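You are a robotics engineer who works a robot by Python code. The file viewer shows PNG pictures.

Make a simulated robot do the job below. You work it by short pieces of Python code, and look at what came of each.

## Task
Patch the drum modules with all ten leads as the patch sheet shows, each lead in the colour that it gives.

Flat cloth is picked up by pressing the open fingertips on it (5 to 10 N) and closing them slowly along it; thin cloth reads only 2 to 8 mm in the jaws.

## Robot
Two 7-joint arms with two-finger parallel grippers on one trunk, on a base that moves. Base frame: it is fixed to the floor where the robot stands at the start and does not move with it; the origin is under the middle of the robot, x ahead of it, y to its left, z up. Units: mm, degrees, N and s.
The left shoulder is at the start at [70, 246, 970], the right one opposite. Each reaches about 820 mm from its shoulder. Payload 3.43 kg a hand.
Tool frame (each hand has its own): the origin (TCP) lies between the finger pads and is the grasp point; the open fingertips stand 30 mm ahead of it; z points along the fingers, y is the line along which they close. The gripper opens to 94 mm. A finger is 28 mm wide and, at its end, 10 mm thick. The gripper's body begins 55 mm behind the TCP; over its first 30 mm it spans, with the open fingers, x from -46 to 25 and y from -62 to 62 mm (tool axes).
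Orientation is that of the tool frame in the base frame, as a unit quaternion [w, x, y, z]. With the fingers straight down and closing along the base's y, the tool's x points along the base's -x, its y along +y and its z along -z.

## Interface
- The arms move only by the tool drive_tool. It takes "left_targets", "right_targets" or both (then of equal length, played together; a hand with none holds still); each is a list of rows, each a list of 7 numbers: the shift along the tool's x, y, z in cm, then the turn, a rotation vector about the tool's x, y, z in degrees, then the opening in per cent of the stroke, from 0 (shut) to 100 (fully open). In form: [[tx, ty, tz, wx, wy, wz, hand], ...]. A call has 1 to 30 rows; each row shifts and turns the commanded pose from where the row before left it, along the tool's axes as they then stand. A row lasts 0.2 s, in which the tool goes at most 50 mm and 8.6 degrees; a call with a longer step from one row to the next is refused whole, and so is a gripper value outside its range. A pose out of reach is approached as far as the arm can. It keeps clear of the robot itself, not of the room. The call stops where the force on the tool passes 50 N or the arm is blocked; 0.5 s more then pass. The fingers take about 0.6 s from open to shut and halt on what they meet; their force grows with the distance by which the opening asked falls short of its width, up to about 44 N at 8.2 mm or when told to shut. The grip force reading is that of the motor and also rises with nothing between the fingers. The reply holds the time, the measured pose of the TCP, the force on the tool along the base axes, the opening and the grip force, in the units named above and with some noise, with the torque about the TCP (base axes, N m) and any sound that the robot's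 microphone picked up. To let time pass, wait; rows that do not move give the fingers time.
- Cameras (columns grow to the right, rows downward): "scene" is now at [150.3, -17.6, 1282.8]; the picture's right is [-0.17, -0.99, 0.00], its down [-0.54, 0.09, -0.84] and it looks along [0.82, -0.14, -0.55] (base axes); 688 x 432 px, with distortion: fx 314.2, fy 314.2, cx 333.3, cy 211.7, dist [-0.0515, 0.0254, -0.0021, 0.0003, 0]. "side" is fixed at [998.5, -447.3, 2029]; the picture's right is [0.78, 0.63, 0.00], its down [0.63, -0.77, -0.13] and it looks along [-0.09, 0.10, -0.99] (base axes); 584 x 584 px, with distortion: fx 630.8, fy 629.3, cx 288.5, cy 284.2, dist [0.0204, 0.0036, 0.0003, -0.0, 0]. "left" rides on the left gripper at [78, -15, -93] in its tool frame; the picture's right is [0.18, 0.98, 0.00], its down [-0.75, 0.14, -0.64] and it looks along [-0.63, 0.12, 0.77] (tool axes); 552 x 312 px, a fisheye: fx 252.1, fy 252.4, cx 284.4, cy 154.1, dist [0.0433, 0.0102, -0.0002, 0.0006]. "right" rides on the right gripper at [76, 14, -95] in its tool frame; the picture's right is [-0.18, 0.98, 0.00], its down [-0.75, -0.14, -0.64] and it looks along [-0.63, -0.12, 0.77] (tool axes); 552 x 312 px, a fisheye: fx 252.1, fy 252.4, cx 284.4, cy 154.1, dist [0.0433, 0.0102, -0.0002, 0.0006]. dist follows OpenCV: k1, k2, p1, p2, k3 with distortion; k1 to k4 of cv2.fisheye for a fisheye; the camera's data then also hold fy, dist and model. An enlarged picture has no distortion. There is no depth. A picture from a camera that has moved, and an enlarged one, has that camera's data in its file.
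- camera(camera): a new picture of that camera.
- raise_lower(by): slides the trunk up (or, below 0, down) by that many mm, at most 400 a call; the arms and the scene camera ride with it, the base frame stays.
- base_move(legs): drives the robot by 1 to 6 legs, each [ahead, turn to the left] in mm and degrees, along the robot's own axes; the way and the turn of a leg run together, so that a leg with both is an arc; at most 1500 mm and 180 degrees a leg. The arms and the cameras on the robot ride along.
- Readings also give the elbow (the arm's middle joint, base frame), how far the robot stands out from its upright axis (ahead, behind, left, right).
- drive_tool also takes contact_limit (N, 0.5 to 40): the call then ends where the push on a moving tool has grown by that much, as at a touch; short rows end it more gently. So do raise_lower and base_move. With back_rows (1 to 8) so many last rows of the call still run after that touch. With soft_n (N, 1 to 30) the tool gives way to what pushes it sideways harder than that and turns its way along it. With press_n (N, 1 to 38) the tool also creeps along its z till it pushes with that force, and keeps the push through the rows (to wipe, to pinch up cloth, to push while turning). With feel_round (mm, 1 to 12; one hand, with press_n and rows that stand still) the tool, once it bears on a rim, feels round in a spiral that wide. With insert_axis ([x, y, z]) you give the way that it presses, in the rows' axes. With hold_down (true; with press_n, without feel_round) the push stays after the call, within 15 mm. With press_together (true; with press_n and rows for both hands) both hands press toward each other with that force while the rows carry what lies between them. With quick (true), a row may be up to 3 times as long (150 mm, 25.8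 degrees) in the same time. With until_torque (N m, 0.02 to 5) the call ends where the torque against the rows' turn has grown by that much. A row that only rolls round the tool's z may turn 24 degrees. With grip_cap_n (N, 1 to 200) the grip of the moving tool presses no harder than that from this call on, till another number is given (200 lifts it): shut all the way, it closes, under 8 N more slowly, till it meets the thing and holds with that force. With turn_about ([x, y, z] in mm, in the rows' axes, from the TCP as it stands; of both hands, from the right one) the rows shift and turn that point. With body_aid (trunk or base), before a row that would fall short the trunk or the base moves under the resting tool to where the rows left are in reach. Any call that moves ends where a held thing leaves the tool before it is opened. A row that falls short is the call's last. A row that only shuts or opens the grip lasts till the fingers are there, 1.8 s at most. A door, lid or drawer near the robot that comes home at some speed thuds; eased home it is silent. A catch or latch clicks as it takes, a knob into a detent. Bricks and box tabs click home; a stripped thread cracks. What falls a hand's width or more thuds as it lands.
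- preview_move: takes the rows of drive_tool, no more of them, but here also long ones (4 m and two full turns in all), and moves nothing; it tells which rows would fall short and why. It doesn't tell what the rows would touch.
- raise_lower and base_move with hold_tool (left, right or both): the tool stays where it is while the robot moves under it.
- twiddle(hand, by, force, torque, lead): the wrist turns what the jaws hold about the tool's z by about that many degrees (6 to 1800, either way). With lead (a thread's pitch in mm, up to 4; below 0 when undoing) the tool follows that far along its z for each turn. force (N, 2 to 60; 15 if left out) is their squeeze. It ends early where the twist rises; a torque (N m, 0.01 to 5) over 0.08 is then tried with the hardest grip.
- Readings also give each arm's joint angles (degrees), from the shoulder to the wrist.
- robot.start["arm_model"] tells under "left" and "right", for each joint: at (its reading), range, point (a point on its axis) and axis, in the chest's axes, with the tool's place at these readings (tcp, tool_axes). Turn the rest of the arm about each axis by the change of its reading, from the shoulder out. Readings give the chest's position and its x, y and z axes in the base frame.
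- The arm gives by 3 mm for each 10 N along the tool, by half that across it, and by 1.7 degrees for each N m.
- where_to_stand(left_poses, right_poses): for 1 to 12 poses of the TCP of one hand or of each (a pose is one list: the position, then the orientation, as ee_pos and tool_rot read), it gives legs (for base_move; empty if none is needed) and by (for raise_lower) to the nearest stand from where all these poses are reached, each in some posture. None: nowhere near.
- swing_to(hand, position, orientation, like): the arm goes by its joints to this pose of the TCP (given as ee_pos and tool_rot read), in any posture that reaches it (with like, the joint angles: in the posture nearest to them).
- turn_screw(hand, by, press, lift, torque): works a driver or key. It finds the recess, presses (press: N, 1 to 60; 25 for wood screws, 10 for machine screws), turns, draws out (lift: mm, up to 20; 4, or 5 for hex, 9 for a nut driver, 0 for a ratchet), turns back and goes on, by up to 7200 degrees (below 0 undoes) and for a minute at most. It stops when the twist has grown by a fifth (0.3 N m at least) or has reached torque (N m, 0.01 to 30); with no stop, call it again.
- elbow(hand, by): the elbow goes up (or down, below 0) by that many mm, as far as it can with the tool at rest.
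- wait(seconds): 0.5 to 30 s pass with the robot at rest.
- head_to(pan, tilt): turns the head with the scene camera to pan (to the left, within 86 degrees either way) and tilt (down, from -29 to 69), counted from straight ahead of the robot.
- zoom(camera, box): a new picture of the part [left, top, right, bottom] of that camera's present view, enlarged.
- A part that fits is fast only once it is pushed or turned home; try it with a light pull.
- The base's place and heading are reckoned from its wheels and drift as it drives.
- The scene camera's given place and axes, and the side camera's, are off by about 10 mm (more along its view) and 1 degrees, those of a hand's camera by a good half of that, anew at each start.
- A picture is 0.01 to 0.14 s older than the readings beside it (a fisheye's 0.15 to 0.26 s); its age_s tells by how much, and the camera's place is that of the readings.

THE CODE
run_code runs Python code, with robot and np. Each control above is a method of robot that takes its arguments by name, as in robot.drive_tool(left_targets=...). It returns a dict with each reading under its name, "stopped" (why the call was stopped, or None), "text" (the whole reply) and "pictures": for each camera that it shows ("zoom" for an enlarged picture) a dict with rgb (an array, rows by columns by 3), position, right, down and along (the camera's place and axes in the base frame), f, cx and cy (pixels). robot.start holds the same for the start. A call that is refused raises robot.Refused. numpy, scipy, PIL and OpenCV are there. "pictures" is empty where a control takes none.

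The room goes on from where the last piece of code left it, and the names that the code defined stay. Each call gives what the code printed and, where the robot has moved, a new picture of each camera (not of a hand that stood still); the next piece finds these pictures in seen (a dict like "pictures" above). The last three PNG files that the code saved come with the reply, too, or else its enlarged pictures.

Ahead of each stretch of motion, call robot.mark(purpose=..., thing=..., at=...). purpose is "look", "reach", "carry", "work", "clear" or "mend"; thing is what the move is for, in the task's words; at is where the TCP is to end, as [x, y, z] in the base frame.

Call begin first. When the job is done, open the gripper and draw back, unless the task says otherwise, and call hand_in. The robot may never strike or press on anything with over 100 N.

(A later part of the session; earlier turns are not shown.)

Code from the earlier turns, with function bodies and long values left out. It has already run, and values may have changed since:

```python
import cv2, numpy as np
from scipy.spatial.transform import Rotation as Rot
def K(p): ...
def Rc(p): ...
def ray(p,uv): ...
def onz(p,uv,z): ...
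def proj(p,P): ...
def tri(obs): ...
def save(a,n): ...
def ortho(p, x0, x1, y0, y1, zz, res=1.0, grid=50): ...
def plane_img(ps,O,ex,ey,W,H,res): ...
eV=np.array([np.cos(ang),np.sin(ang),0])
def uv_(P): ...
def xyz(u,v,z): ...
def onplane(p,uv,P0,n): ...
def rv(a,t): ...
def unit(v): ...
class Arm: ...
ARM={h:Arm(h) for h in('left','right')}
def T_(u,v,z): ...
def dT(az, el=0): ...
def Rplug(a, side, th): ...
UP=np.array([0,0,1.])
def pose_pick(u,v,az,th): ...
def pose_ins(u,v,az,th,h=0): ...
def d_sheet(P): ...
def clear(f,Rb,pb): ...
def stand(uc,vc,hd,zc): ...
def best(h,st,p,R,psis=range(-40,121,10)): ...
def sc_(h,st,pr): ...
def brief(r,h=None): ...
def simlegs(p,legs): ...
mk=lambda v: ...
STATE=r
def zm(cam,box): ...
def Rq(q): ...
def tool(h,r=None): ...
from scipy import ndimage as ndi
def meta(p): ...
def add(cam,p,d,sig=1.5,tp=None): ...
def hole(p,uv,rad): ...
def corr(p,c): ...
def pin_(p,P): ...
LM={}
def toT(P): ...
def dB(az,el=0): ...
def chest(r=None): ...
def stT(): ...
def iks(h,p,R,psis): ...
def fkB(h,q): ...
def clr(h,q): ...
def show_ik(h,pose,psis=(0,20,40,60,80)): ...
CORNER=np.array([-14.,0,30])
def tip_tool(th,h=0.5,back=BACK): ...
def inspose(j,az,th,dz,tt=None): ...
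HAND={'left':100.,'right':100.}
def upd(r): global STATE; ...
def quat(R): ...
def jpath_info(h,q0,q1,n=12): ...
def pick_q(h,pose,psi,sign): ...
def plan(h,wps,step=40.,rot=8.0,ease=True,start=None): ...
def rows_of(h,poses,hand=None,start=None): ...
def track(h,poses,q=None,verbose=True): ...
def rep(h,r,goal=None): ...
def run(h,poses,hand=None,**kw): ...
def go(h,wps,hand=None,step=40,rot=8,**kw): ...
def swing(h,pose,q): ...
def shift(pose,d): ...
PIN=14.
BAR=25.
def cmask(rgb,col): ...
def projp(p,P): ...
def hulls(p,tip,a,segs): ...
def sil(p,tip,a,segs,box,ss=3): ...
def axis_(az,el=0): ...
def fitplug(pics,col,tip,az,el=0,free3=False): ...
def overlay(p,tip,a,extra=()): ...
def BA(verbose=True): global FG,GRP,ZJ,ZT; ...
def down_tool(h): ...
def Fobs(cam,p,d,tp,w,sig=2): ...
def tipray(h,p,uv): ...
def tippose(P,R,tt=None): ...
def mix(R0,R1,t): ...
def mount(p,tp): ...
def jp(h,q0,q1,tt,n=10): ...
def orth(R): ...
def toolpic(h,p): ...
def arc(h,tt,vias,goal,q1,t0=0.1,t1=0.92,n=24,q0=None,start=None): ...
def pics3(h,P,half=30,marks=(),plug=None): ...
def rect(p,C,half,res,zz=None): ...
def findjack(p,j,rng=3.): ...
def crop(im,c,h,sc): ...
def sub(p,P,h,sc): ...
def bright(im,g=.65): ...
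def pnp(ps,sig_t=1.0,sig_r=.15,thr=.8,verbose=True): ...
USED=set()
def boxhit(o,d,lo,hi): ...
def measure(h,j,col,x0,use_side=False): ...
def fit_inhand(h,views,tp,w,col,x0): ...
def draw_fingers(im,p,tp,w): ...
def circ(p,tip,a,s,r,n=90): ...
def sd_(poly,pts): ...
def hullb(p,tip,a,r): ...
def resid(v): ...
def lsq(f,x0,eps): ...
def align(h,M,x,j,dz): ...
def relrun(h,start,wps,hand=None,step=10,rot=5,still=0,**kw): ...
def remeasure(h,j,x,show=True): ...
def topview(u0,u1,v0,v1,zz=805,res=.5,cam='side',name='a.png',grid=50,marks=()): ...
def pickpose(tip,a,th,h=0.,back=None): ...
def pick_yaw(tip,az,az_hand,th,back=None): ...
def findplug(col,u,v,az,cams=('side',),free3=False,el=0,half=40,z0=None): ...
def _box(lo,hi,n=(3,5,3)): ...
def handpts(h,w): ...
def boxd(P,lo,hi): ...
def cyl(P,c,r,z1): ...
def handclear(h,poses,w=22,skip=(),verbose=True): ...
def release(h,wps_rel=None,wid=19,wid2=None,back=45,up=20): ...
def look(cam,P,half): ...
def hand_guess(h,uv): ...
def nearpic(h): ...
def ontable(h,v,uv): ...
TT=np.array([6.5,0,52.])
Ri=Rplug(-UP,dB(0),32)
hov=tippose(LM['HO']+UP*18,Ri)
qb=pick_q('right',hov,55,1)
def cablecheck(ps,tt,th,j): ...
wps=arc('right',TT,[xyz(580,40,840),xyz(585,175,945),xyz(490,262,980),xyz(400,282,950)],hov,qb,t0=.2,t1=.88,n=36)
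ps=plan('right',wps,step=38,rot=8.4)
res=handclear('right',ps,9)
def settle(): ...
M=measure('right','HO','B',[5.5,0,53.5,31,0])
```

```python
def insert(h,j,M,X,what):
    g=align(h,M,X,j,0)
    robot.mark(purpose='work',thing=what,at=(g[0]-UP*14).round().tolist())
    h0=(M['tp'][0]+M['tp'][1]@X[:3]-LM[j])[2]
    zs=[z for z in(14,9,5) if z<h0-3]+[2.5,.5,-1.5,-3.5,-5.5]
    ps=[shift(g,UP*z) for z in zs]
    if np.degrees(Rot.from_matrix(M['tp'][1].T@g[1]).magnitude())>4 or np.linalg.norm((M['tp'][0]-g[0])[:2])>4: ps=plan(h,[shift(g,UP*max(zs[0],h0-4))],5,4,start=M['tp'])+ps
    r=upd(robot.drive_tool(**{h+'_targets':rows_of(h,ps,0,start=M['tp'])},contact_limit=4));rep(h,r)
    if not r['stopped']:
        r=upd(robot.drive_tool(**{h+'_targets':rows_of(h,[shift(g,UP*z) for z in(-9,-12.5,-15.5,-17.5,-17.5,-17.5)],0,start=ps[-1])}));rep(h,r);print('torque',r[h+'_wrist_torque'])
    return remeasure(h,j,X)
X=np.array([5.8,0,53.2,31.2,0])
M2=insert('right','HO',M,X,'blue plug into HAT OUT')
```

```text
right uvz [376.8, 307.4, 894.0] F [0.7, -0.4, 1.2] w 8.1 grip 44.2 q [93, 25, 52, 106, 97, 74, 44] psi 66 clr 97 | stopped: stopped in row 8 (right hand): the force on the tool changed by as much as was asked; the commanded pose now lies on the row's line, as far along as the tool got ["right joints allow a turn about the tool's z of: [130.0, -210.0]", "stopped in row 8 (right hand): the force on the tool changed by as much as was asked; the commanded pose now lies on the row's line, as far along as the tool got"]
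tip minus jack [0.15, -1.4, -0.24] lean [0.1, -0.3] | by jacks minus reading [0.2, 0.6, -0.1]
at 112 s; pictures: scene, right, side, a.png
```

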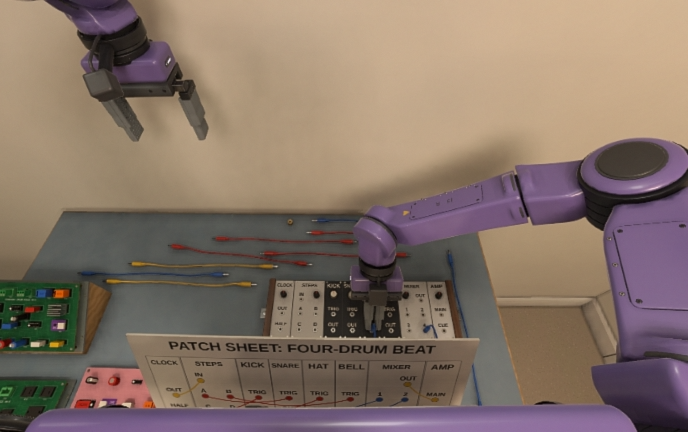

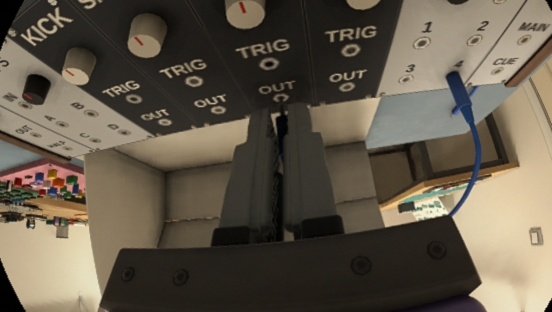

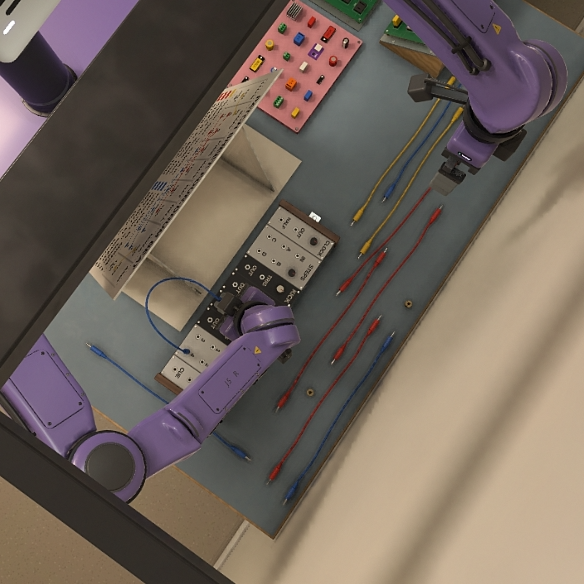

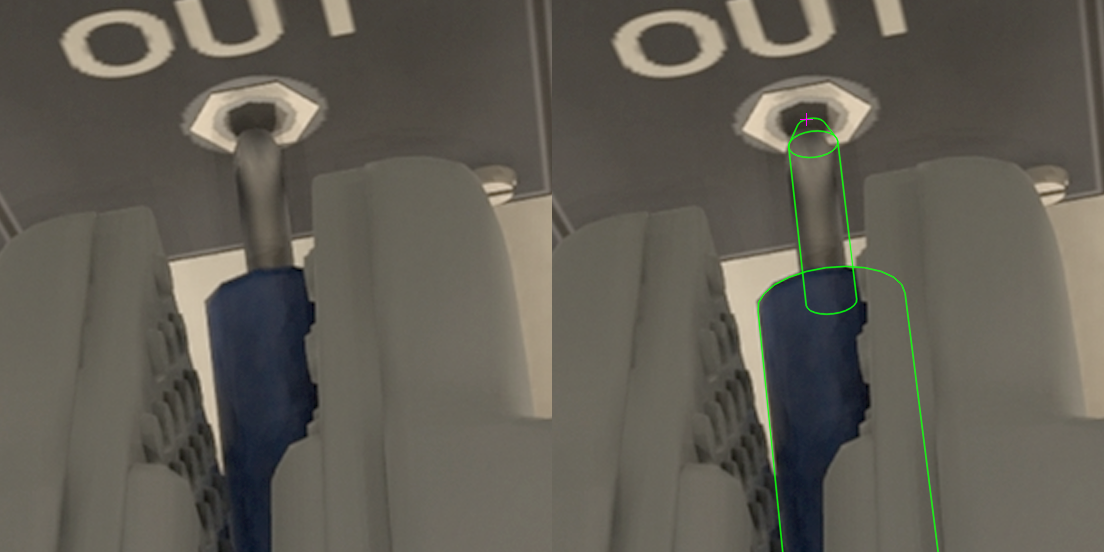

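```python
PSEG=[(0.35,.8,2.2,1.75),(2.2,1.75,PIN,1.75)]
def fit_inhand(h,views,tp,w,col,x0):
    pt,Rt=tp;x=np.array(x0,float);G=27.
    MS=[cmask(p['rgb'],col).astype(np.float32) for p in views];LG=np.log(views[0]['rgb'].astype(np.float32)+12)
    for it,(rs,rn,rp,ry,k,dl) in enumerate([(5,7,14,.01,(15,21,13,1),.9),(1.5,1.5,6,.4,(11,11,13,3),.4),(.4,.5,2,.2,(9,9,9,3),.25)]):
        t=np.radians(x[3]);a=np.array([np.sin(t),0,np.cos(t)]);n=np.array([np.cos(t),0,-np.sin(t)]);y=np.array([0,1.,0]);c=x[:3]-a*G
        S,N,Pp,Y=[g.ravel() for g in np.meshgrid(*[np.linspace(-r_,r_,kk) if kk>1 else np.zeros(1) for r_,kk in zip((rs,rn,rp,ry),k)],indexing='ij')]
        tt=t+np.radians(Pp);A=np.c_[np.sin(tt),0*tt,np.cos(tt)];Nn=np.c_[np.cos(tt),0*tt,-np.sin(tt)];C=c+np.outer(S,a)+np.outer(N,n)+np.outer(Y,y)
        score=np.zeros(len(S))
        for iv,(p,m) in enumerate(zip(views,MS)):
            o=Rt.T@(p['position']-pt);d=unit(c-o);dl_=np.array([d@a,d@n,d@y]);f0=np.arctan2(dl_[2],dl_[1]);pts=[];Mx=Rc(p)@Rt
            def addp(s,f,nr,wt,r_=4.75,L=None):
                P=np.array([G-s,r_*np.cos(f),r_*np.sin(f)]);nr=np.array(nr);nr=unit(nr-dl_*(nr@dl_));(pts if L is None else L).append((P-nr*dl,P+nr*dl,wt))
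            def rimn(f,sg):
                tg=np.array([0,-np.sin(f),np.cos(f)]);nr=np.cross(tg,dl_);return nr*np.sign(nr@np.array([0,np.cos(f),np.sin(f)])+sg*nr[0]*2)
            def samp(img,L):
                P=C[:,None]+L[None,:,0:1]*A[:,None]+L[None,:,1:2]*Nn[:,None]+L[None,:,2:3]*y
                cc=(P-o)@Mx.T;u=cc[...,:2]/cc[...,2:]*p['f']+[p['cx'],p['cy']];return ndi.map_coordinates(img,[u[...,1],u[...,0]],order=1)
            for f in(f0+np.pi/2,f0-np.pi/2):
                for s in np.linspace(PIN+1,PIN+BAR-1,8): addp(s,f,[0,np.cos(f),np.sin(f)],.4 if iv==0 else np.hypot(dl_[1],dl_[2])*2.5,4.85)
            for f in f0+np.pi+np.linspace(-1.45,1.45,17): addp(PIN+.2,f,rimn(f,1),1.)
            if iv>0:
                for f in f0+np.linspace(-1.45,1.45,13): addp(PIN+BAR-.2,f,rimn(f,-1),.6)
            sg_=max(.6,dl*.5*p['f']/np.linalg.norm(c-o));mb=cv2.GaussianBlur(m,(0,0),sg_);W=np.array([q[2] for q in pts])
            score+=((samp(mb,np.array([q[0] for q in pts]))-samp(mb,np.array([q[1] for q in pts])))*W).sum(1)
            if iv==0 and it>0:
                pp=[]
                for f in f0+np.pi+np.linspace(-1.2,1.2,5): addp(.35,f,rimn(f,1),1.6,.8,pp)
                for sgn in(1,-1):
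                    f=f0+sgn*np.pi/2
                    for s,r_ in((.9,1.1),(1.5,1.42)): addp(s,f,[.5,np.cos(f),np.sin(f)],1.,r_,pp)
                    for s in(3,5.5,8): addp(s,f,[0,np.cos(f),np.sin(f)],.5,1.75,pp)
                L0=np.array([q[0] for q in pp]);L1=np.array([q[1] for q in pp]);W=np.array([q[2] for q in pp]);lb=cv2.GaussianBlur(LG,(0,0),sg_*.7)
                df=np.sqrt(sum((samp(lb[...,ch],L0)-samp(lb[...,ch],L1))**2 for ch in(0,2))/2);score+=(np.tanh(df/.25)*W).sum(1)
        score-=.004*(np.degrees(tt)-x0[3])**2
        i=score.argmax();x=np.r_[C[i]+A[i]*G,np.degrees(tt[i]),0]
    print('in hand: tip',x[:3].round(1).tolist(),'pitch %.1f score %.1f free %.1f'%(x[3],score[i],(x[:3]-[14,0,30])@A[i]-PIN));return x
X=fit_inhand('right',[M['hv'],M['sv']],M['tp'],8.1,'B',[5.5,0,53.5,31,0])
settle();M=measure('right','HO','B',X);M2=remeasure('right','HO',M['x'])
```

```text
in hand: tip [5.7, -0.2, 53.5] pitch 31.0 score 27.1 free 1.9
pnp 12 jacks [-0.05, -0.25, -0.77, -0.07, -0.02, -0.01] rms 0.62
pnp 10 jacks [0.36, -0.12, 0.08, -0.0, -0.0, 0.01] rms 0.23
in hand: tip [9.1, 0.2, 50.2] pitch 37.5 score 25.3 free -1.0
tip minus jack (u,v,z) [0.34, 3.05, 0.62] lean u,v deg [0.1, 6.0] | tool by jacks minus reading [0.2, 0.6, -0.1]
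tip minus jack [0.34, 3.05, 0.63] lean [0.1, 6.0] | by jacks minus reading [0.2, 0.6, -0.1]
at 113 s; pictures: scene, side, a.png
```

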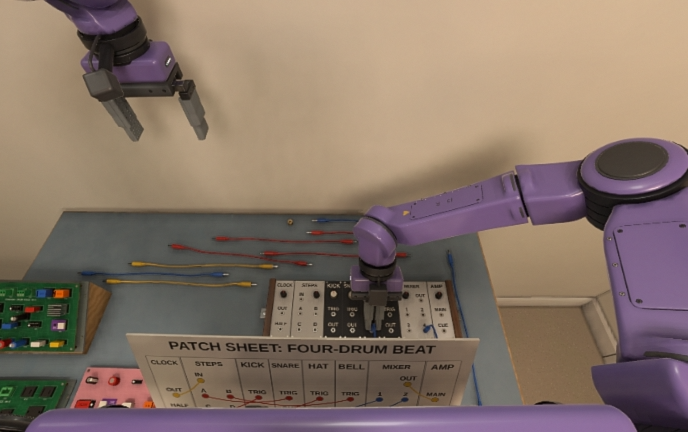

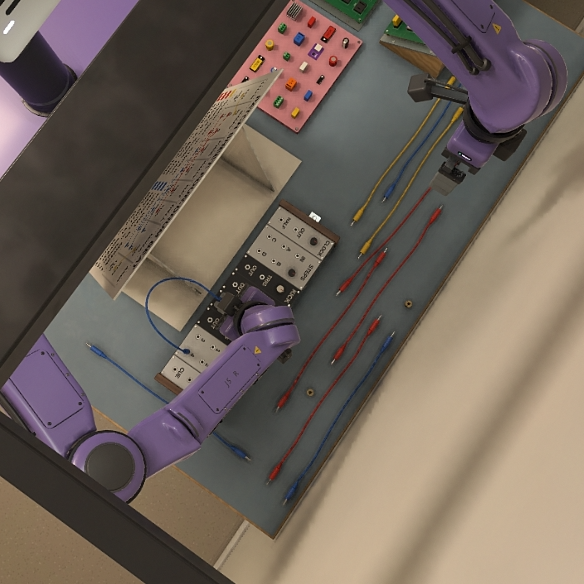

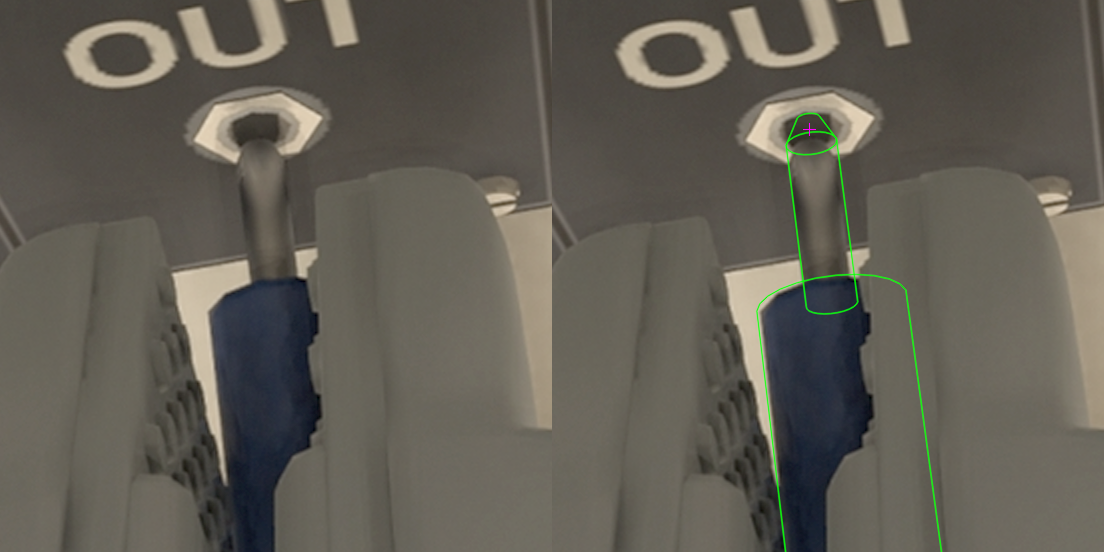

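```python
X=np.array([5.6,-.1,53.4,30.8,0]);M2=remeasure('right','HO',X,show=False)
g=align('right',M2,X,'HO',0.4);g=shift(g,eV*.3)
r=relrun('right',M2['tp'],[g],step=2)
r=upd(robot.drive_tool(right_targets=[[0,0,0,0,0,0,0]]*3,press_n=13,feel_round=2,insert_axis=down_tool('right')));rep('right',r);print(r['clock'],r['right_wrist_torque'])
M2=remeasure('right','HO',X)
```

```text
tip minus jack [0.03, -1.65, -0.28] lean [0.1, -0.7] | by jacks minus reading [0.2, 0.6, -0.1]
right uvz [376.2, 309.5, 895.6] F [-0.2, 0.0, 0.1] w 8.1 grip 44.0 q [94, 25, 52, 107, 96, 74, 45] psi 66 clr 97 | stopped: None ["right joints allow a turn about the tool's z of: [130.0, -210.0]"]
right uvz [376.5, 310.9, 880.1] F [0.0, 0.3, 0.2] w 8.1 grip 44.2 q [91, 24, 52, 102, 98, 76, 41] psi 66 clr 93 | stopped: stopped in row 3 (right hand): it sank and bears again, or is held from two sides; the commanded pose is now the measured one ["right joints allow a turn about the tool's z of: [130.0, -210.0]", 'the right tool went since the first touch: [1.7, 0.5, -6.8]', 'heard: snap', 'stopped in row 3 (right hand): it sank and bears again, or is held from two sides; the commanded pose is now the measured one']
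117.7 [0.0, -0.02, 0.01]
tip minus jack [0.24, 0.15, -13.79] lean [0.2, -2.4] | by jacks minus reading [0.3, 0.4, -0.4]
at 118 s; pictures: scene, right, side, a.png
```

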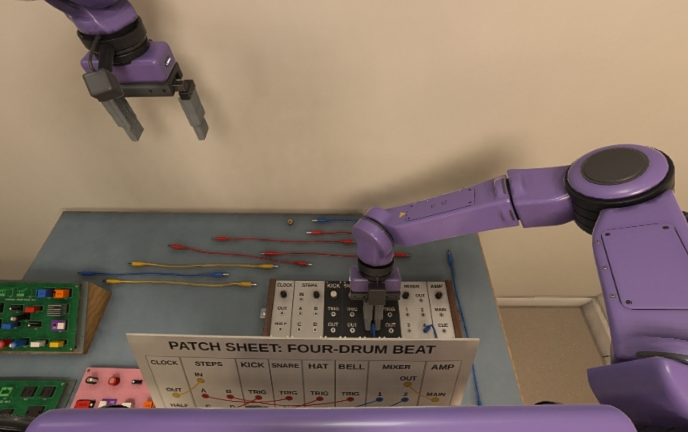

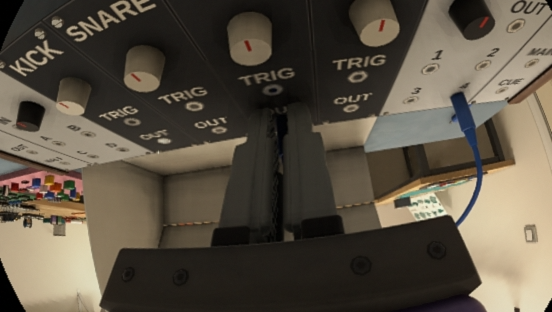

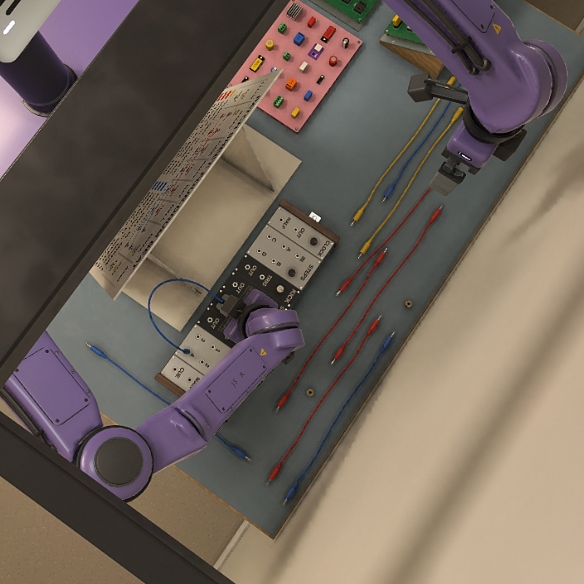

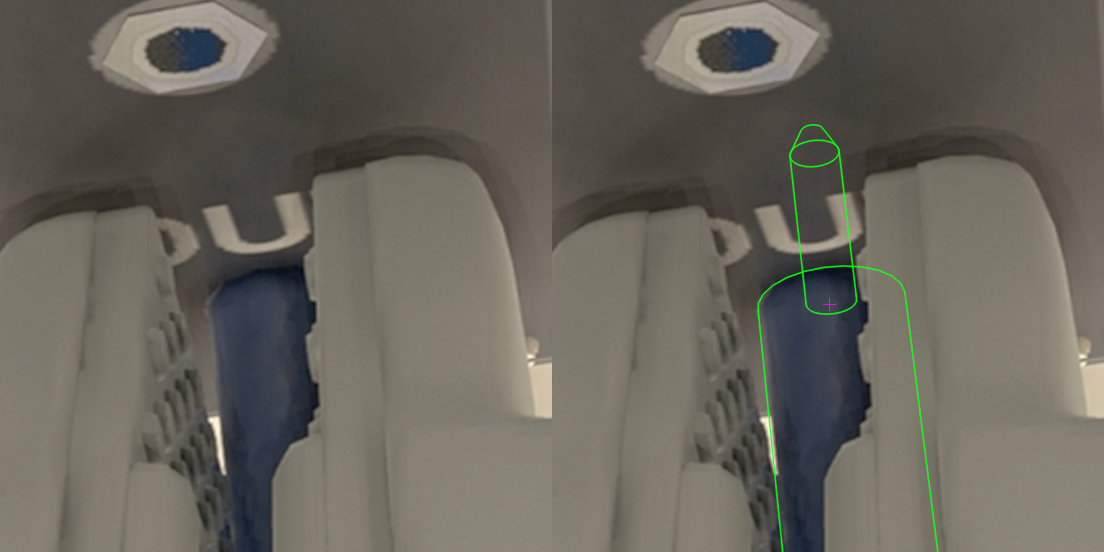

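```python
USED.add('HO');RB=5.0
tipA,azA,_=findplug('B',592,110,180)
for azh,th in((182,30),(188,30),(192,30),(188,28)):
    pk=pick_yaw(tipA,azA,azh,th);print(azh,th,handclear('right',[pk],24,verbose=False))
def reach_from_release(h,vias,pre,qb,back=50,up=25,t0=0.,t1=.9,n=30):
    p,R=tool(h);st=(p-R[:,2]*back+UP*up,R);q0=track(h,plan(h,[st]),verbose=False)
    wps=arc(h,np.zeros(3),vias,pre,qb,t0=t0,t1=t1,n=n,q0=q0,start=st)
    ps=plan(h,[(p-R[:,2]*back*.5+UP*up*.3,R),st]+wps,step=42,rot=8.45);return ps
def release_run(h,ps,wid=19,wid2=26):
    p,R=tool(h);F=STATE[h+'_force'][2];rows=[]
    if F>3: d=R.T@(UP*F*.27)/10;rows.append([float(d[0]),float(d[1]),float(d[2]),0,0,0,0])
    rows.append([0,0,0,0,0,0,wid]);hs=np.full(len(ps),float(wid));hs[3:]=wid2;rows+=rows_of(h,ps,hs)
    for i in range(0,len(rows),30):
        r=upd(robot.drive_tool(**{h+'_targets':rows[i:i+30]}))
        if r['stopped']: break
    HAND[h]=rows[-1][6];rep(h,r,ps[-1]);return r
pk=pick_yaw(tipA,azA,188,29);pre=shift(pk,UP*35);qb=pick_q('right',pre,55,1)
ps=reach_from_release('right',[xyz(500,350,1000),xyz(610,260,960)],pre,qb);track('right',ps);handclear('right',ps[3:],24)
```

```text
plug B tip [592.0, 109.5, 803.8] az 180.1 el 0.0 misfit 0.052
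182 30 [(4, 'wrist', 'case', 0), (8, 'body', 'case', 0), (15, 'body', 'table', 0)]
188 30 [(8, 'body', 'case', 0), (11, 'wrist', 'case', 0), (15, 'body', 'table', 0)]
192 30 [(6, 'body', 'case', 0), (15, 'body', 'table', 0), (19, 'wrist', 'case', 0)]
188 28 [(4, 'body', 'case', 0), (10, 'wrist', 'case', 0), (12, 'body', 'table', 0)]
rows 3 worst clearance 96 max joint step 5
   ([376, 320, 899], 66, [93, 24, 53, 103, 98, 78, 40], 3, 96)
   ([440, 352, 986], 64, [105, 37, 53, 107, 99, 95, 3], 12, 113)
   ([499, 350, 1000], 64, [108, 45, 50, 107, 96, 104, -42], 11, 109)
   ([557, 326, 991], 64, [109, 55, 45, 109, 91, 110, -84], 10, 118)
   ([604, 280, 971], 64, [109, 64, 38, 112, 85, 114, -123], 9, 118)
   ([608, 235, 940], 63, [103, 67, 37, 114, 85, 110, -155], 8, 118)
   ([595, 162, 862], 55, [86, 63, 37, 112, 90, 92, -168], 4, 67)
   ([595, 162, 862], 55, [86, 63, 37, 112, 90, 92, -168], 4, 67)
rows 25 worst clearance 67 max joint step 12
hand clearance (mm, part, thing, row): [(26, 'body', 'case', 21)]
at 118 s; pictures: a.png
```

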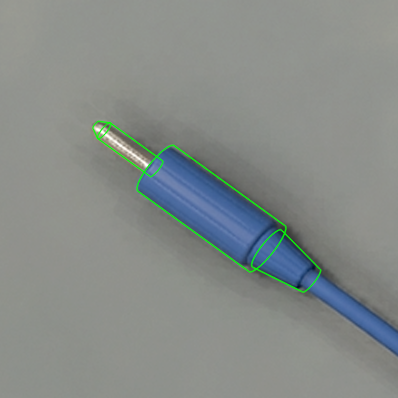

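```python
BACK=20.
pk=pick_yaw(tipA,azA,185,32);handclear('right',[pk],24);pre=shift(pk,UP*30);qb=pick_q('right',pre,50,1)
ps=reach_from_release('right',[xyz(500,350,1000),xyz(610,255,955)],pre,qb,t1=1.0);q_=track('right',ps,verbose=False);print(q_.round());handclear('right',ps[3:],24)
robot.mark(purpose='reach',thing='second blue lead',at=pk[0].round().tolist())
r=release_run('right',ps)
settle();tipA,azA,_=findplug('B',*uv_(tipA)[:2],azA,cams=('right',))
```

```text
hand clearance (mm, part, thing, row): [(9, 'wrist', 'case', 0), (12, 'body', 'case', 0), (18, 'body', 'table', 0)]
rows 3 worst clearance 96 max joint step 5
rows 24 worst clearance 72 max joint step 12
[  89.   61.   33.  114.   89.   88. -166.]
hand clearance (mm, part, thing, row): [(22, 'body', 'case', 20)]
right uvz [593.6, 160.8, 857.2] F [-0.5, -0.3, -0.5] w 24.3 grip 0.1 q [90, 59, 30, 114, 92, 86, -166] psi 52 clr 70 err [0.1, -0.6, -1.1] 0.2deg | stopped: None ["right joints allow a turn about the tool's z of: [340.0, 0.0]"]
plug B tip [591.8, 110.0, 803.8] az 180.6 el 0.0 misfit 0.075
at 124 s; pictures: scene, right, side, a.png
```

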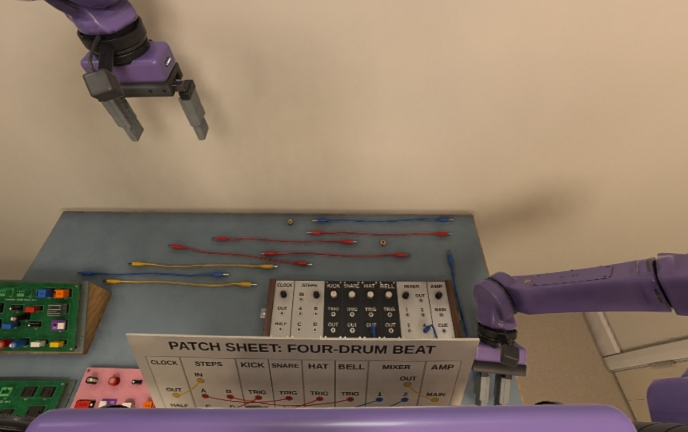

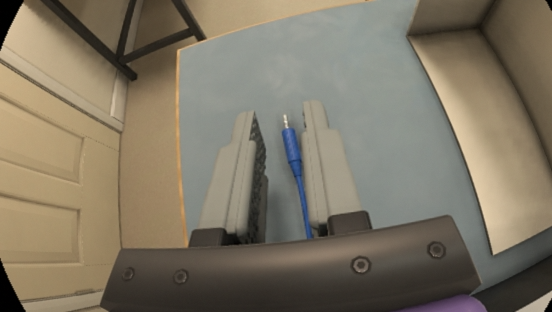

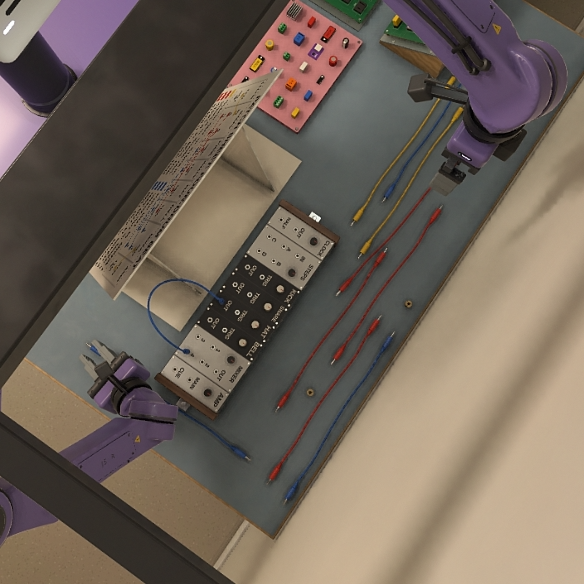

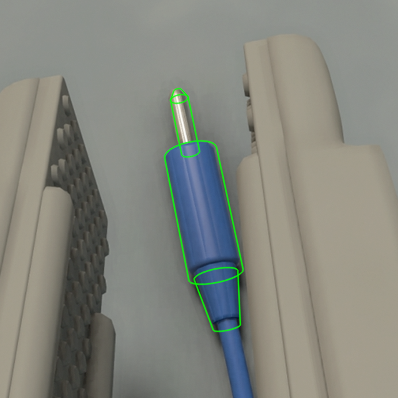

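```python
def grab(h,tip,az,azh,th,back=None):
    pk=pick_yaw(tip,az,azh,th,back);st=toolpic(h,nearpic(h));w=HAND[h]
    res=handclear(h,[pk],w*.94)
    ps=plan(h,[(pk[0]+UP*max(2,(st[0][2]-pk[0][2])*.4),pk[1]),shift(pk,UP*1.2)],step=14,rot=6,start=st)
    r=upd(robot.drive_tool(**{h+'_targets':rows_of(h,ps,w,start=st)}));rep(h,r)
    if r['stopped']: return None
    r=upd(robot.drive_tool(**{h+'_targets':[[0,0,0,0,0,0,g] for g in(w,w,min(w,19),14,9,0,0)]},press_n=2,insert_axis=down_tool(h)));HAND[h]=0;rep(h,r)
    v=nearpic(h);tp=toolpic(h,v);print('corner',uv_(tp[0]+tp[1]@CORNER).round(1))
    tt,a=tip_tool(th,0,BACK if back is None else back);save(bright(np.hstack([v['rgb'],overlay(corr(v,h),tp[0]+tp[1]@tt,tp[1]@a)]),.8),'a.png');return tt
TT=grab('right',tipA,azA,185,32)
```

```text
hand clearance (mm, part, thing, row): [(9, 'wrist', 'case', 0), (12, 'body', 'case', 0), (18, 'body', 'table', 0)]
right uvz [592.1, 160.9, 830.2] F [0.6, -1.1, 0.3] w 24.3 grip 0.0 q [84, 56, 33, 109, 94, 82, -166] psi 49 clr 42 | stopped: None ["right joints allow a turn about the tool's z of: [340.0, 0.0]"]
right uvz [592.6, 160.4, 827.0] F [0.0, 0.3, 1.1] w 8.5 grip 40.3 q [84, 56, 33, 108, 94, 82, -167] psi 49 clr 41 | stopped: None ["right joints allow a turn about the tool's z of: [340.0, 0.0]"]
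corner [591.5 143.6 800.2]
at 127 s; pictures: scene, right, side, a.png
```

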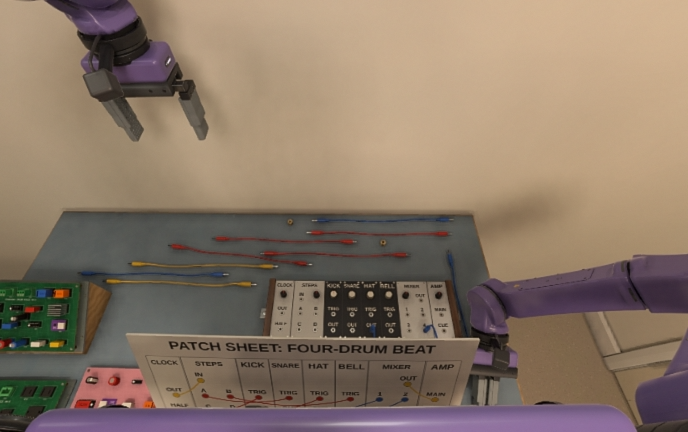

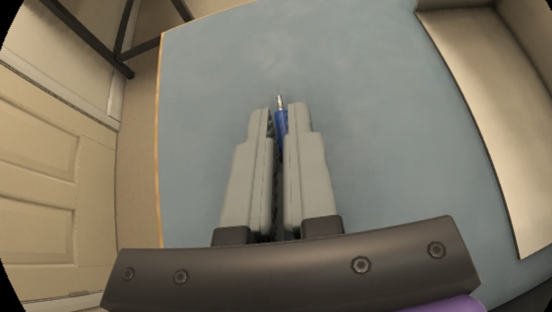

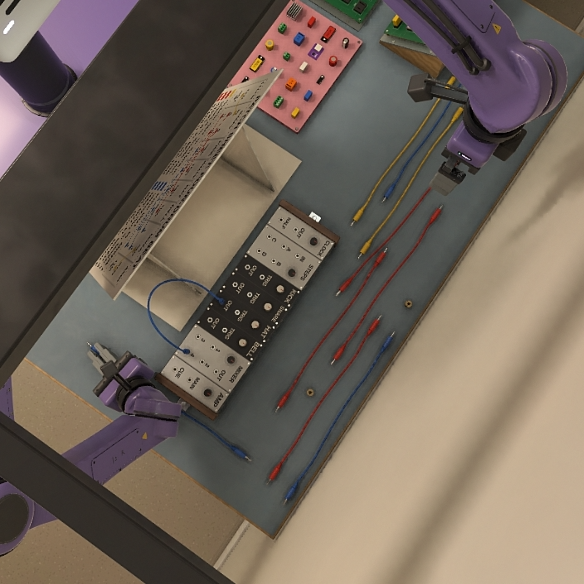

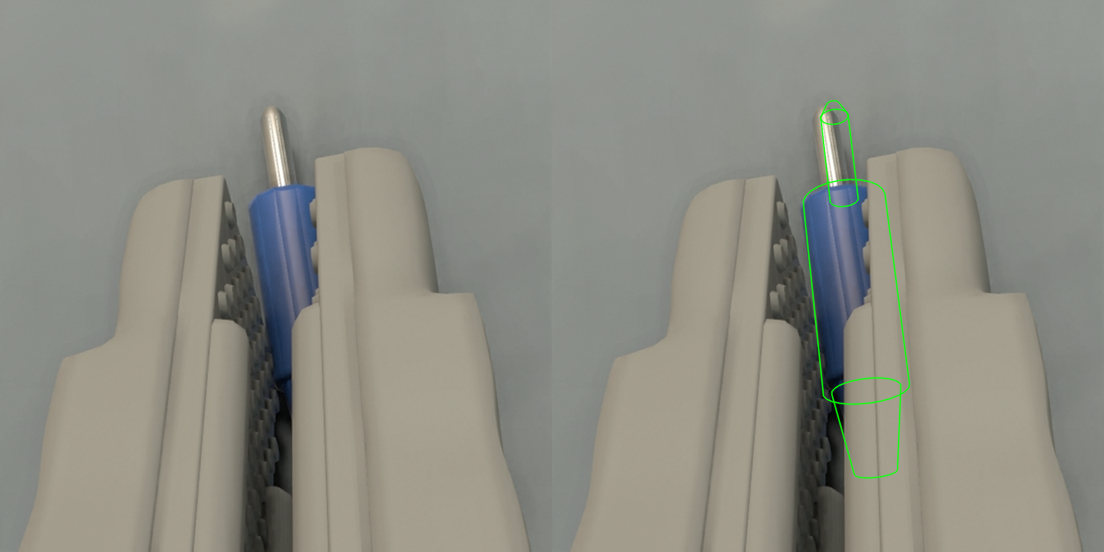

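```python
def spanto(ps,tt,th,P):
    a=np.array([np.sin(np.radians(th)),0,np.cos(np.radians(th))]);d=[np.linalg.norm(p+R@(tt-a*49)-P) for p,R in ps];print('cable span',np.round(d[::max(1,len(d)//10)]+[d[-1]]).astype(int).tolist())
def carryplan(h,j,az,th,tt,vias,psi,sign,t0=.15,t1=.88,dz=16,n=36):
    Ri=Rplug(-UP,dB(az),th);hov=tippose(LM[j]+UP*dz,Ri,tt);qb=pick_q(h,hov,psi,sign)
    ps=plan(h,arc(h,tt,vias,hov,qb,t0=t0,t1=t1,n=n),step=38,rot=8.4);q_=track(h,ps,verbose=False);print('end q',None if q_ is None else q_.round(),'wanted',qb.round());handclear(h,ps[1:],9);return ps
ps=carryplan('right','M3',0,32,TT,[xyz(597,135,840),xyz(595,255,915),xyz(520,300,925),xyz(465,292,905)],55,1,t0=.12)
spanto(ps,TT,32,xyz(591,455,804))
v=nearpic('right');save(bright(v['rgb'],.8),'a.png')
```

```text
rows 25 worst clearance 55 max joint step 12
end q [105.  35.  41. 114. 101.  73.  35.] wanted [107.  34.  39. 114. 103.  71.  35.]
hand clearance (mm, part, thing, row): [(17, 'fing', 'M4', 23), (24, 'body', 'case', 0)]
cable span [289, 260, 239, 225, 219, 218, 217, 217, 221, 229, 242, 254, 240, 240]
at 127 s; pictures: a.png
```

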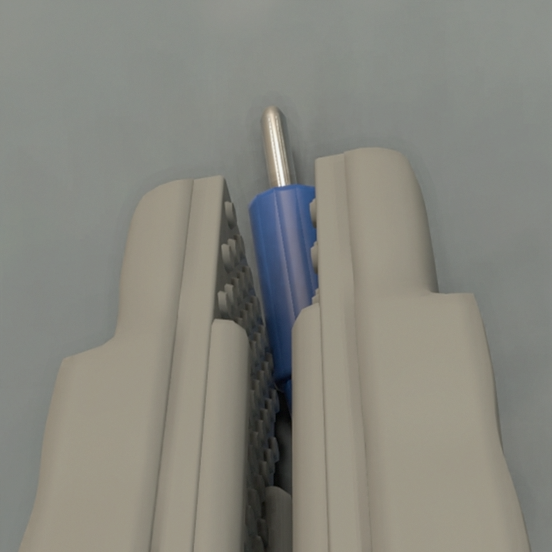

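```python
def fit_inhand(h,views,tp,w,col,x0):
    pt,Rt=tp;x=np.array(x0,float);G=27.
    MS=[cmask(p['rgb'],col).astype(np.float32) for p in views];LG=np.log(views[0]['rgb'].astype(np.float32)+12)
    def frame(th,yw):
        th,yw=np.radians(th),np.radians(yw);A=np.stack([np.sin(th)*np.cos(yw),np.sin(yw)+0*th,np.cos(th)*np.cos(yw)],-1);N=np.stack([np.cos(th)+0*yw,0*th+0*yw,-np.sin(th)+0*yw],-1);return A,N,np.cross(A,N)
    for it,(rg,k,dl) in enumerate([((5,7,14,0,0),(15,21,13,1,1),.9),((.8,0,0,.6,5),(5,1,1,5,15),.4),((1.5,1.5,6,0,.6),(11,11,13,1,3),.4),((.3,0,0,.4,1.5),(3,1,1,7,9),.25),((.4,.5,2,0,0),(9,9,9,1,1),.25)]):
        a,n,y=frame(x[3],x[4]);c=x[:3]-a*G
        S,N,Pp,Y,Yw=[g.ravel() for g in np.meshgrid(*[np.linspace(-r_,r_,kk) if kk>1 else np.zeros(1) for r_,kk in zip(rg,k)],indexing='ij')]
        A,Nn,Yy=frame(x[3]+Pp,x[4]+Yw);C=c+np.outer(S,a)+np.outer(N,n)+np.outer(Y,y);score=np.zeros(len(S))
        for iv,(p,m) in enumerate(zip(views,MS)):
            o=Rt.T@(p['position']-pt);d=unit(c-o);dl_=np.array([d@a,d@n,d@y]);f0=np.arctan2(dl_[2],dl_[1]);pts=[];Mx=Rc(p)@Rt
            def addp(s,f,nr,wt,r_=4.75,L=None):
                P=np.array([G-s,r_*np.cos(f),r_*np.sin(f)]);nr=np.array(nr);nr=unit(nr-dl_*(nr@dl_));(pts if L is None else L).append((P-nr*dl,P+nr*dl,wt))
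            def rimn(f,sg):
                tg=np.array([0,-np.sin(f),np.cos(f)]);nr=np.cross(tg,dl_);return nr*np.sign(nr@np.array([0,np.cos(f),np.sin(f)])+sg*nr[0]*2)
            def samp(img,L):
                P=C[:,None]+L[None,:,0:1]*A[:,None]+L[None,:,1:2]*Nn[:,None]+L[None,:,2:3]*Yy[:,None]
                cc=(P-o)@Mx.T;u=cc[...,:2]/cc[...,2:]*p['f']+[p['cx'],p['cy']];return ndi.map_coordinates(img,[u[...,1],u[...,0]],order=1)
            for f in(f0+np.pi/2,f0-np.pi/2):
                for s in np.linspace(PIN+1,PIN+BAR-(10 if iv==0 else 1),8): addp(s,f,[0,np.cos(f),np.sin(f)],.4 if iv==0 else np.hypot(dl_[1],dl_[2])*2.5,4.9)
            for f in f0+np.pi+np.linspace(-1.45,1.45,17): addp(PIN+.2,f,rimn(f,1),1.)
            if iv>0:
                for f in f0+np.linspace(-1.45,1.45,13): addp(PIN+BAR-.2,f,rimn(f,-1),.6)
            sg_=max(.6,dl*.5*p['f']/np.linalg.norm(c-o));mb=cv2.GaussianBlur(m,(0,0),sg_);W=np.array([q[2] for q in pts])
            score+=((samp(mb,np.array([q[0] for q in pts]))-samp(mb,np.array([q[1] for q in pts])))*W).sum(1)
            if iv==0 and it>0:
                pp=[]
                for f in f0+np.pi+np.linspace(-1.2,1.2,5): addp(.35,f,rimn(f,1),1.6,.8,pp)
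                for sgn in(1,-1):
                    f=f0+sgn*np.pi/2
                    for s,r_ in((.9,1.1),(1.5,1.42)): addp(s,f,[.5,np.cos(f),np.sin(f)],1.,r_,pp)
                    for s in(3,5.5,8,10.5): addp(s,f,[0,np.cos(f),np.sin(f)],.7,1.75,pp)
                L0=np.array([q[0] for q in pp]);L1=np.array([q[1] for q in pp]);W=np.array([q[2] for q in pp]);lb=cv2.GaussianBlur(LG,(0,0),sg_*.7)
                df=np.sqrt(sum((samp(lb[...,ch],L0)-samp(lb[...,ch],L1))**2 for ch in(0,2))/2);score+=(np.tanh(df/.25)*W).sum(1)
        score-=.004*(x[3]+Pp-x0[3])**2+1.5*(C[:,1]-A[:,1]*7)**2
        i=score.argmax();x=np.r_[C[i]+A[i]*G,x[3]+Pp[i],x[4]+Yw[i]]
    print('in hand: tip',x[:3].round(1).tolist(),'pitch %.1f yaw %.1f score %.1f free %.1f'%(x[3],x[4],score[i],(x[:3]-[14,0,30])@A[i]-PIN));return x
robot.mark(purpose='carry',thing='second blue lead to MIXER 3',at=(ps[-1][0]-UP*30).round().tolist())
r=run('right',ps);settle()
RB=4.8;M=measure('right','M3','B',[*TT,32,0]);RB=5.
```

```text
right uvz [456.0, 308.8, 914.2] F [0.2, -0.4, -0.7] w 8.5 grip 40.6 q [100, 39, 47, 114, 93, 79, 36] psi 64 clr 113 err [-0.4, -0.7, 0.4] 0.3deg | stopped: None ["right joints allow a turn about the tool's z of: [140.0, -200.0]"]
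pnp 11 jacks [-0.11, 0.87, 0.29, -0.09, -0.08, 0.03] rms 0.99
pnp 6 jacks [0.28, -0.21, -0.09, -0.0, -0.0, 0.0] rms 0.34
in hand: tip [7.8, -1.6, 56.5] pitch 32.7 yaw -2.0 score 35.0 free 5.0
tip minus jack (u,v,z) [-1.41, 0.31, 17.0] lean u,v deg [-2.2, 0.7] | tool by jacks minus reading [0.6, 1.2, 0.4]
at 134 s; pictures: scene, right, side, a.png
```

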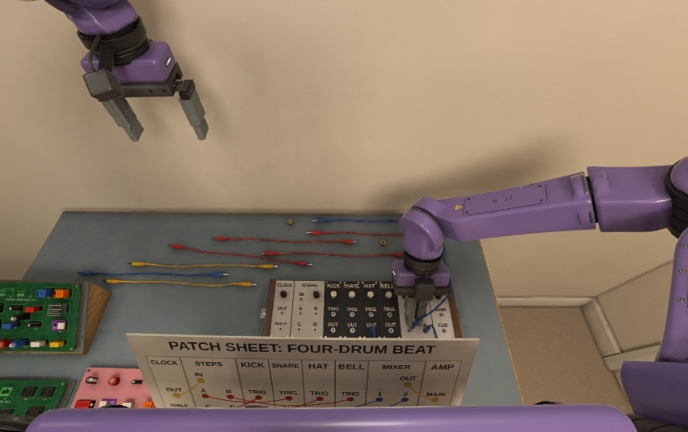

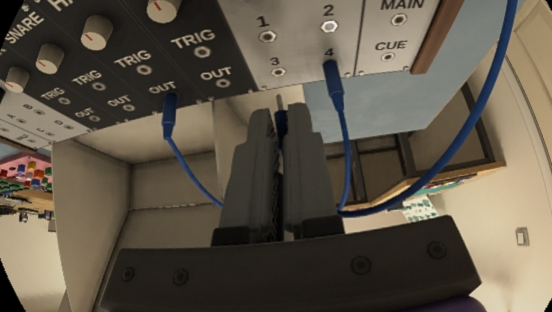

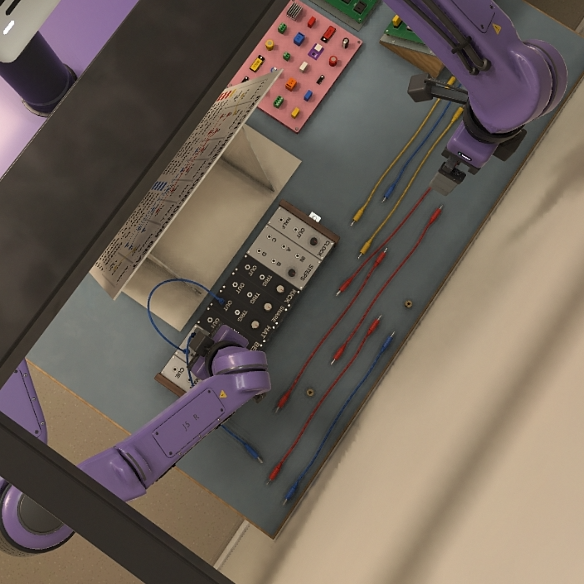

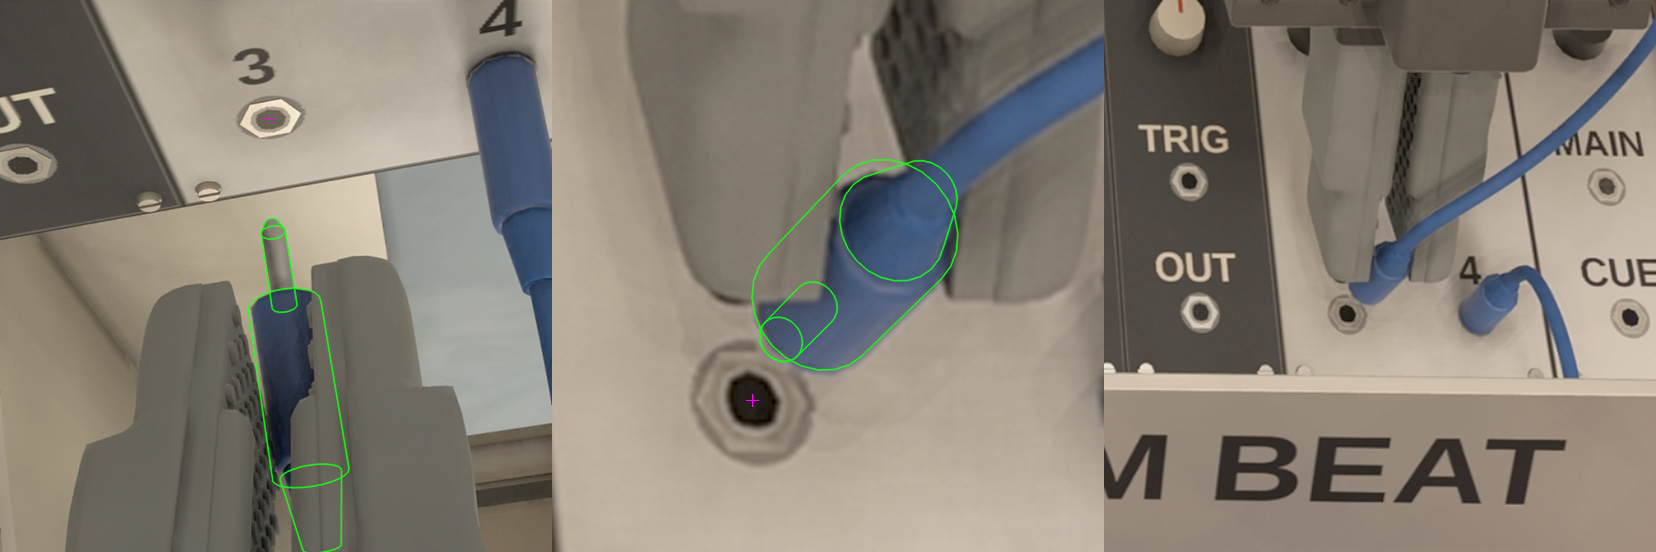

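```python
def insert(h,j,M,what,press=13):
    X=M['x'];g=align(h,M,X,j,0)
    robot.mark(purpose='work',thing=what,at=(g[0]-UP*14).round().tolist())
    h0=(M['tp'][0]+M['tp'][1]@X[:3]-LM[j])[2]
    r=relrun(h,M['tp'],[shift(g,UP*(3+(h0-3)*.45)),shift(g,UP*3)],step=7,rot=4,still=1)
    if r['stopped']: return None
    M2=remeasure(h,j,X,show=False);g=align(h,M2,X,j,0.8);e=(M2['tip']-LM[j])[:2]
    if np.linalg.norm(e)>.45: r=relrun(h,M2['tp'],[g],step=3)
    r=upd(robot.drive_tool(**{h+'_targets':[[0,0,0,0,0,0,0]]*3},press_n=press,feel_round=2,insert_axis=down_tool(h)));rep(h,r);print(r['clock'])
    M2=remeasure(h,j,X)
    if (M2['tip']-LM[j])[2]<-12.8: USED.add(j)
    return M2
def rep(h,r,goal=None):
    p,R=tool(h,r);q=r[h+'_joint angles']
    s='%s uvz %s F %s w %.1f grip %.0f q %s psi %.0f clr %.0f'%(h,uv_(p).round(1).tolist(),r[h+'_force'],r[h+'_width'],r[h+'_finger_force'],np.round(q).astype(int).tolist(),ARM[h].psi(q),clr(h,q))
    if goal: s+=' err %s %.1fdeg'%((uv_(p)-uv_(goal[0])).round(1).tolist(),np.degrees(Rot.from_matrix(R.T@goal[1]).magnitude()))
    extra=[l[:110] for l in r['text'].split('\n') if not any(l.startswith(x) for x in('left_','right_','clock','trunk t','robot x','stands','chest','head pan','left joints','right joints'))]
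    print(s,extra or '', 'STOPPED' if r['stopped'] else '')
M2=insert('right','M3',M,'blue plug into MIXER 3')
topview(420,700,330,620,res=.5,name='b.png');None
```

```text
right uvz [455.8, 309.4, 899.9] F [0.0, 0.4, -0.7] w 8.5 grip 41 q [98, 36, 47, 111, 93, 79, 37] psi 63 clr 111  
tip minus jack [0.54, 0.49, 3.14] lean [0.4, 0.3] | by jacks minus reading [0.4, 1.5, 0.9]
right uvz [455.7, 309.6, 899.6] F [-0.2, 0.2, 0.2] w 8.5 grip 40 q [97, 36, 47, 111, 93, 79, 36] psi 63 clr 110  
right uvz [453.9, 311.4, 882.9] F [0.1, 0.3, 1.4] w 8.5 grip 41 q [94, 34, 47, 107, 94, 79, 34] psi 63 clr 106 ['the right tool went since the first touch: [0.9, 0.8, -6.8]', 'heard: snap', 'stopped in row 3 (right hand): it sank and bears again, or is held from two sides; the commanded pose is now t'] STOPPED
141.0
tip minus jack [-0.72, -0.14, -13.93] lean [0.2, -2.0] | by jacks minus reading [1.1, 0.9, -0.2]
at 142 s; pictures: scene, right, side, a.png, b.png
```

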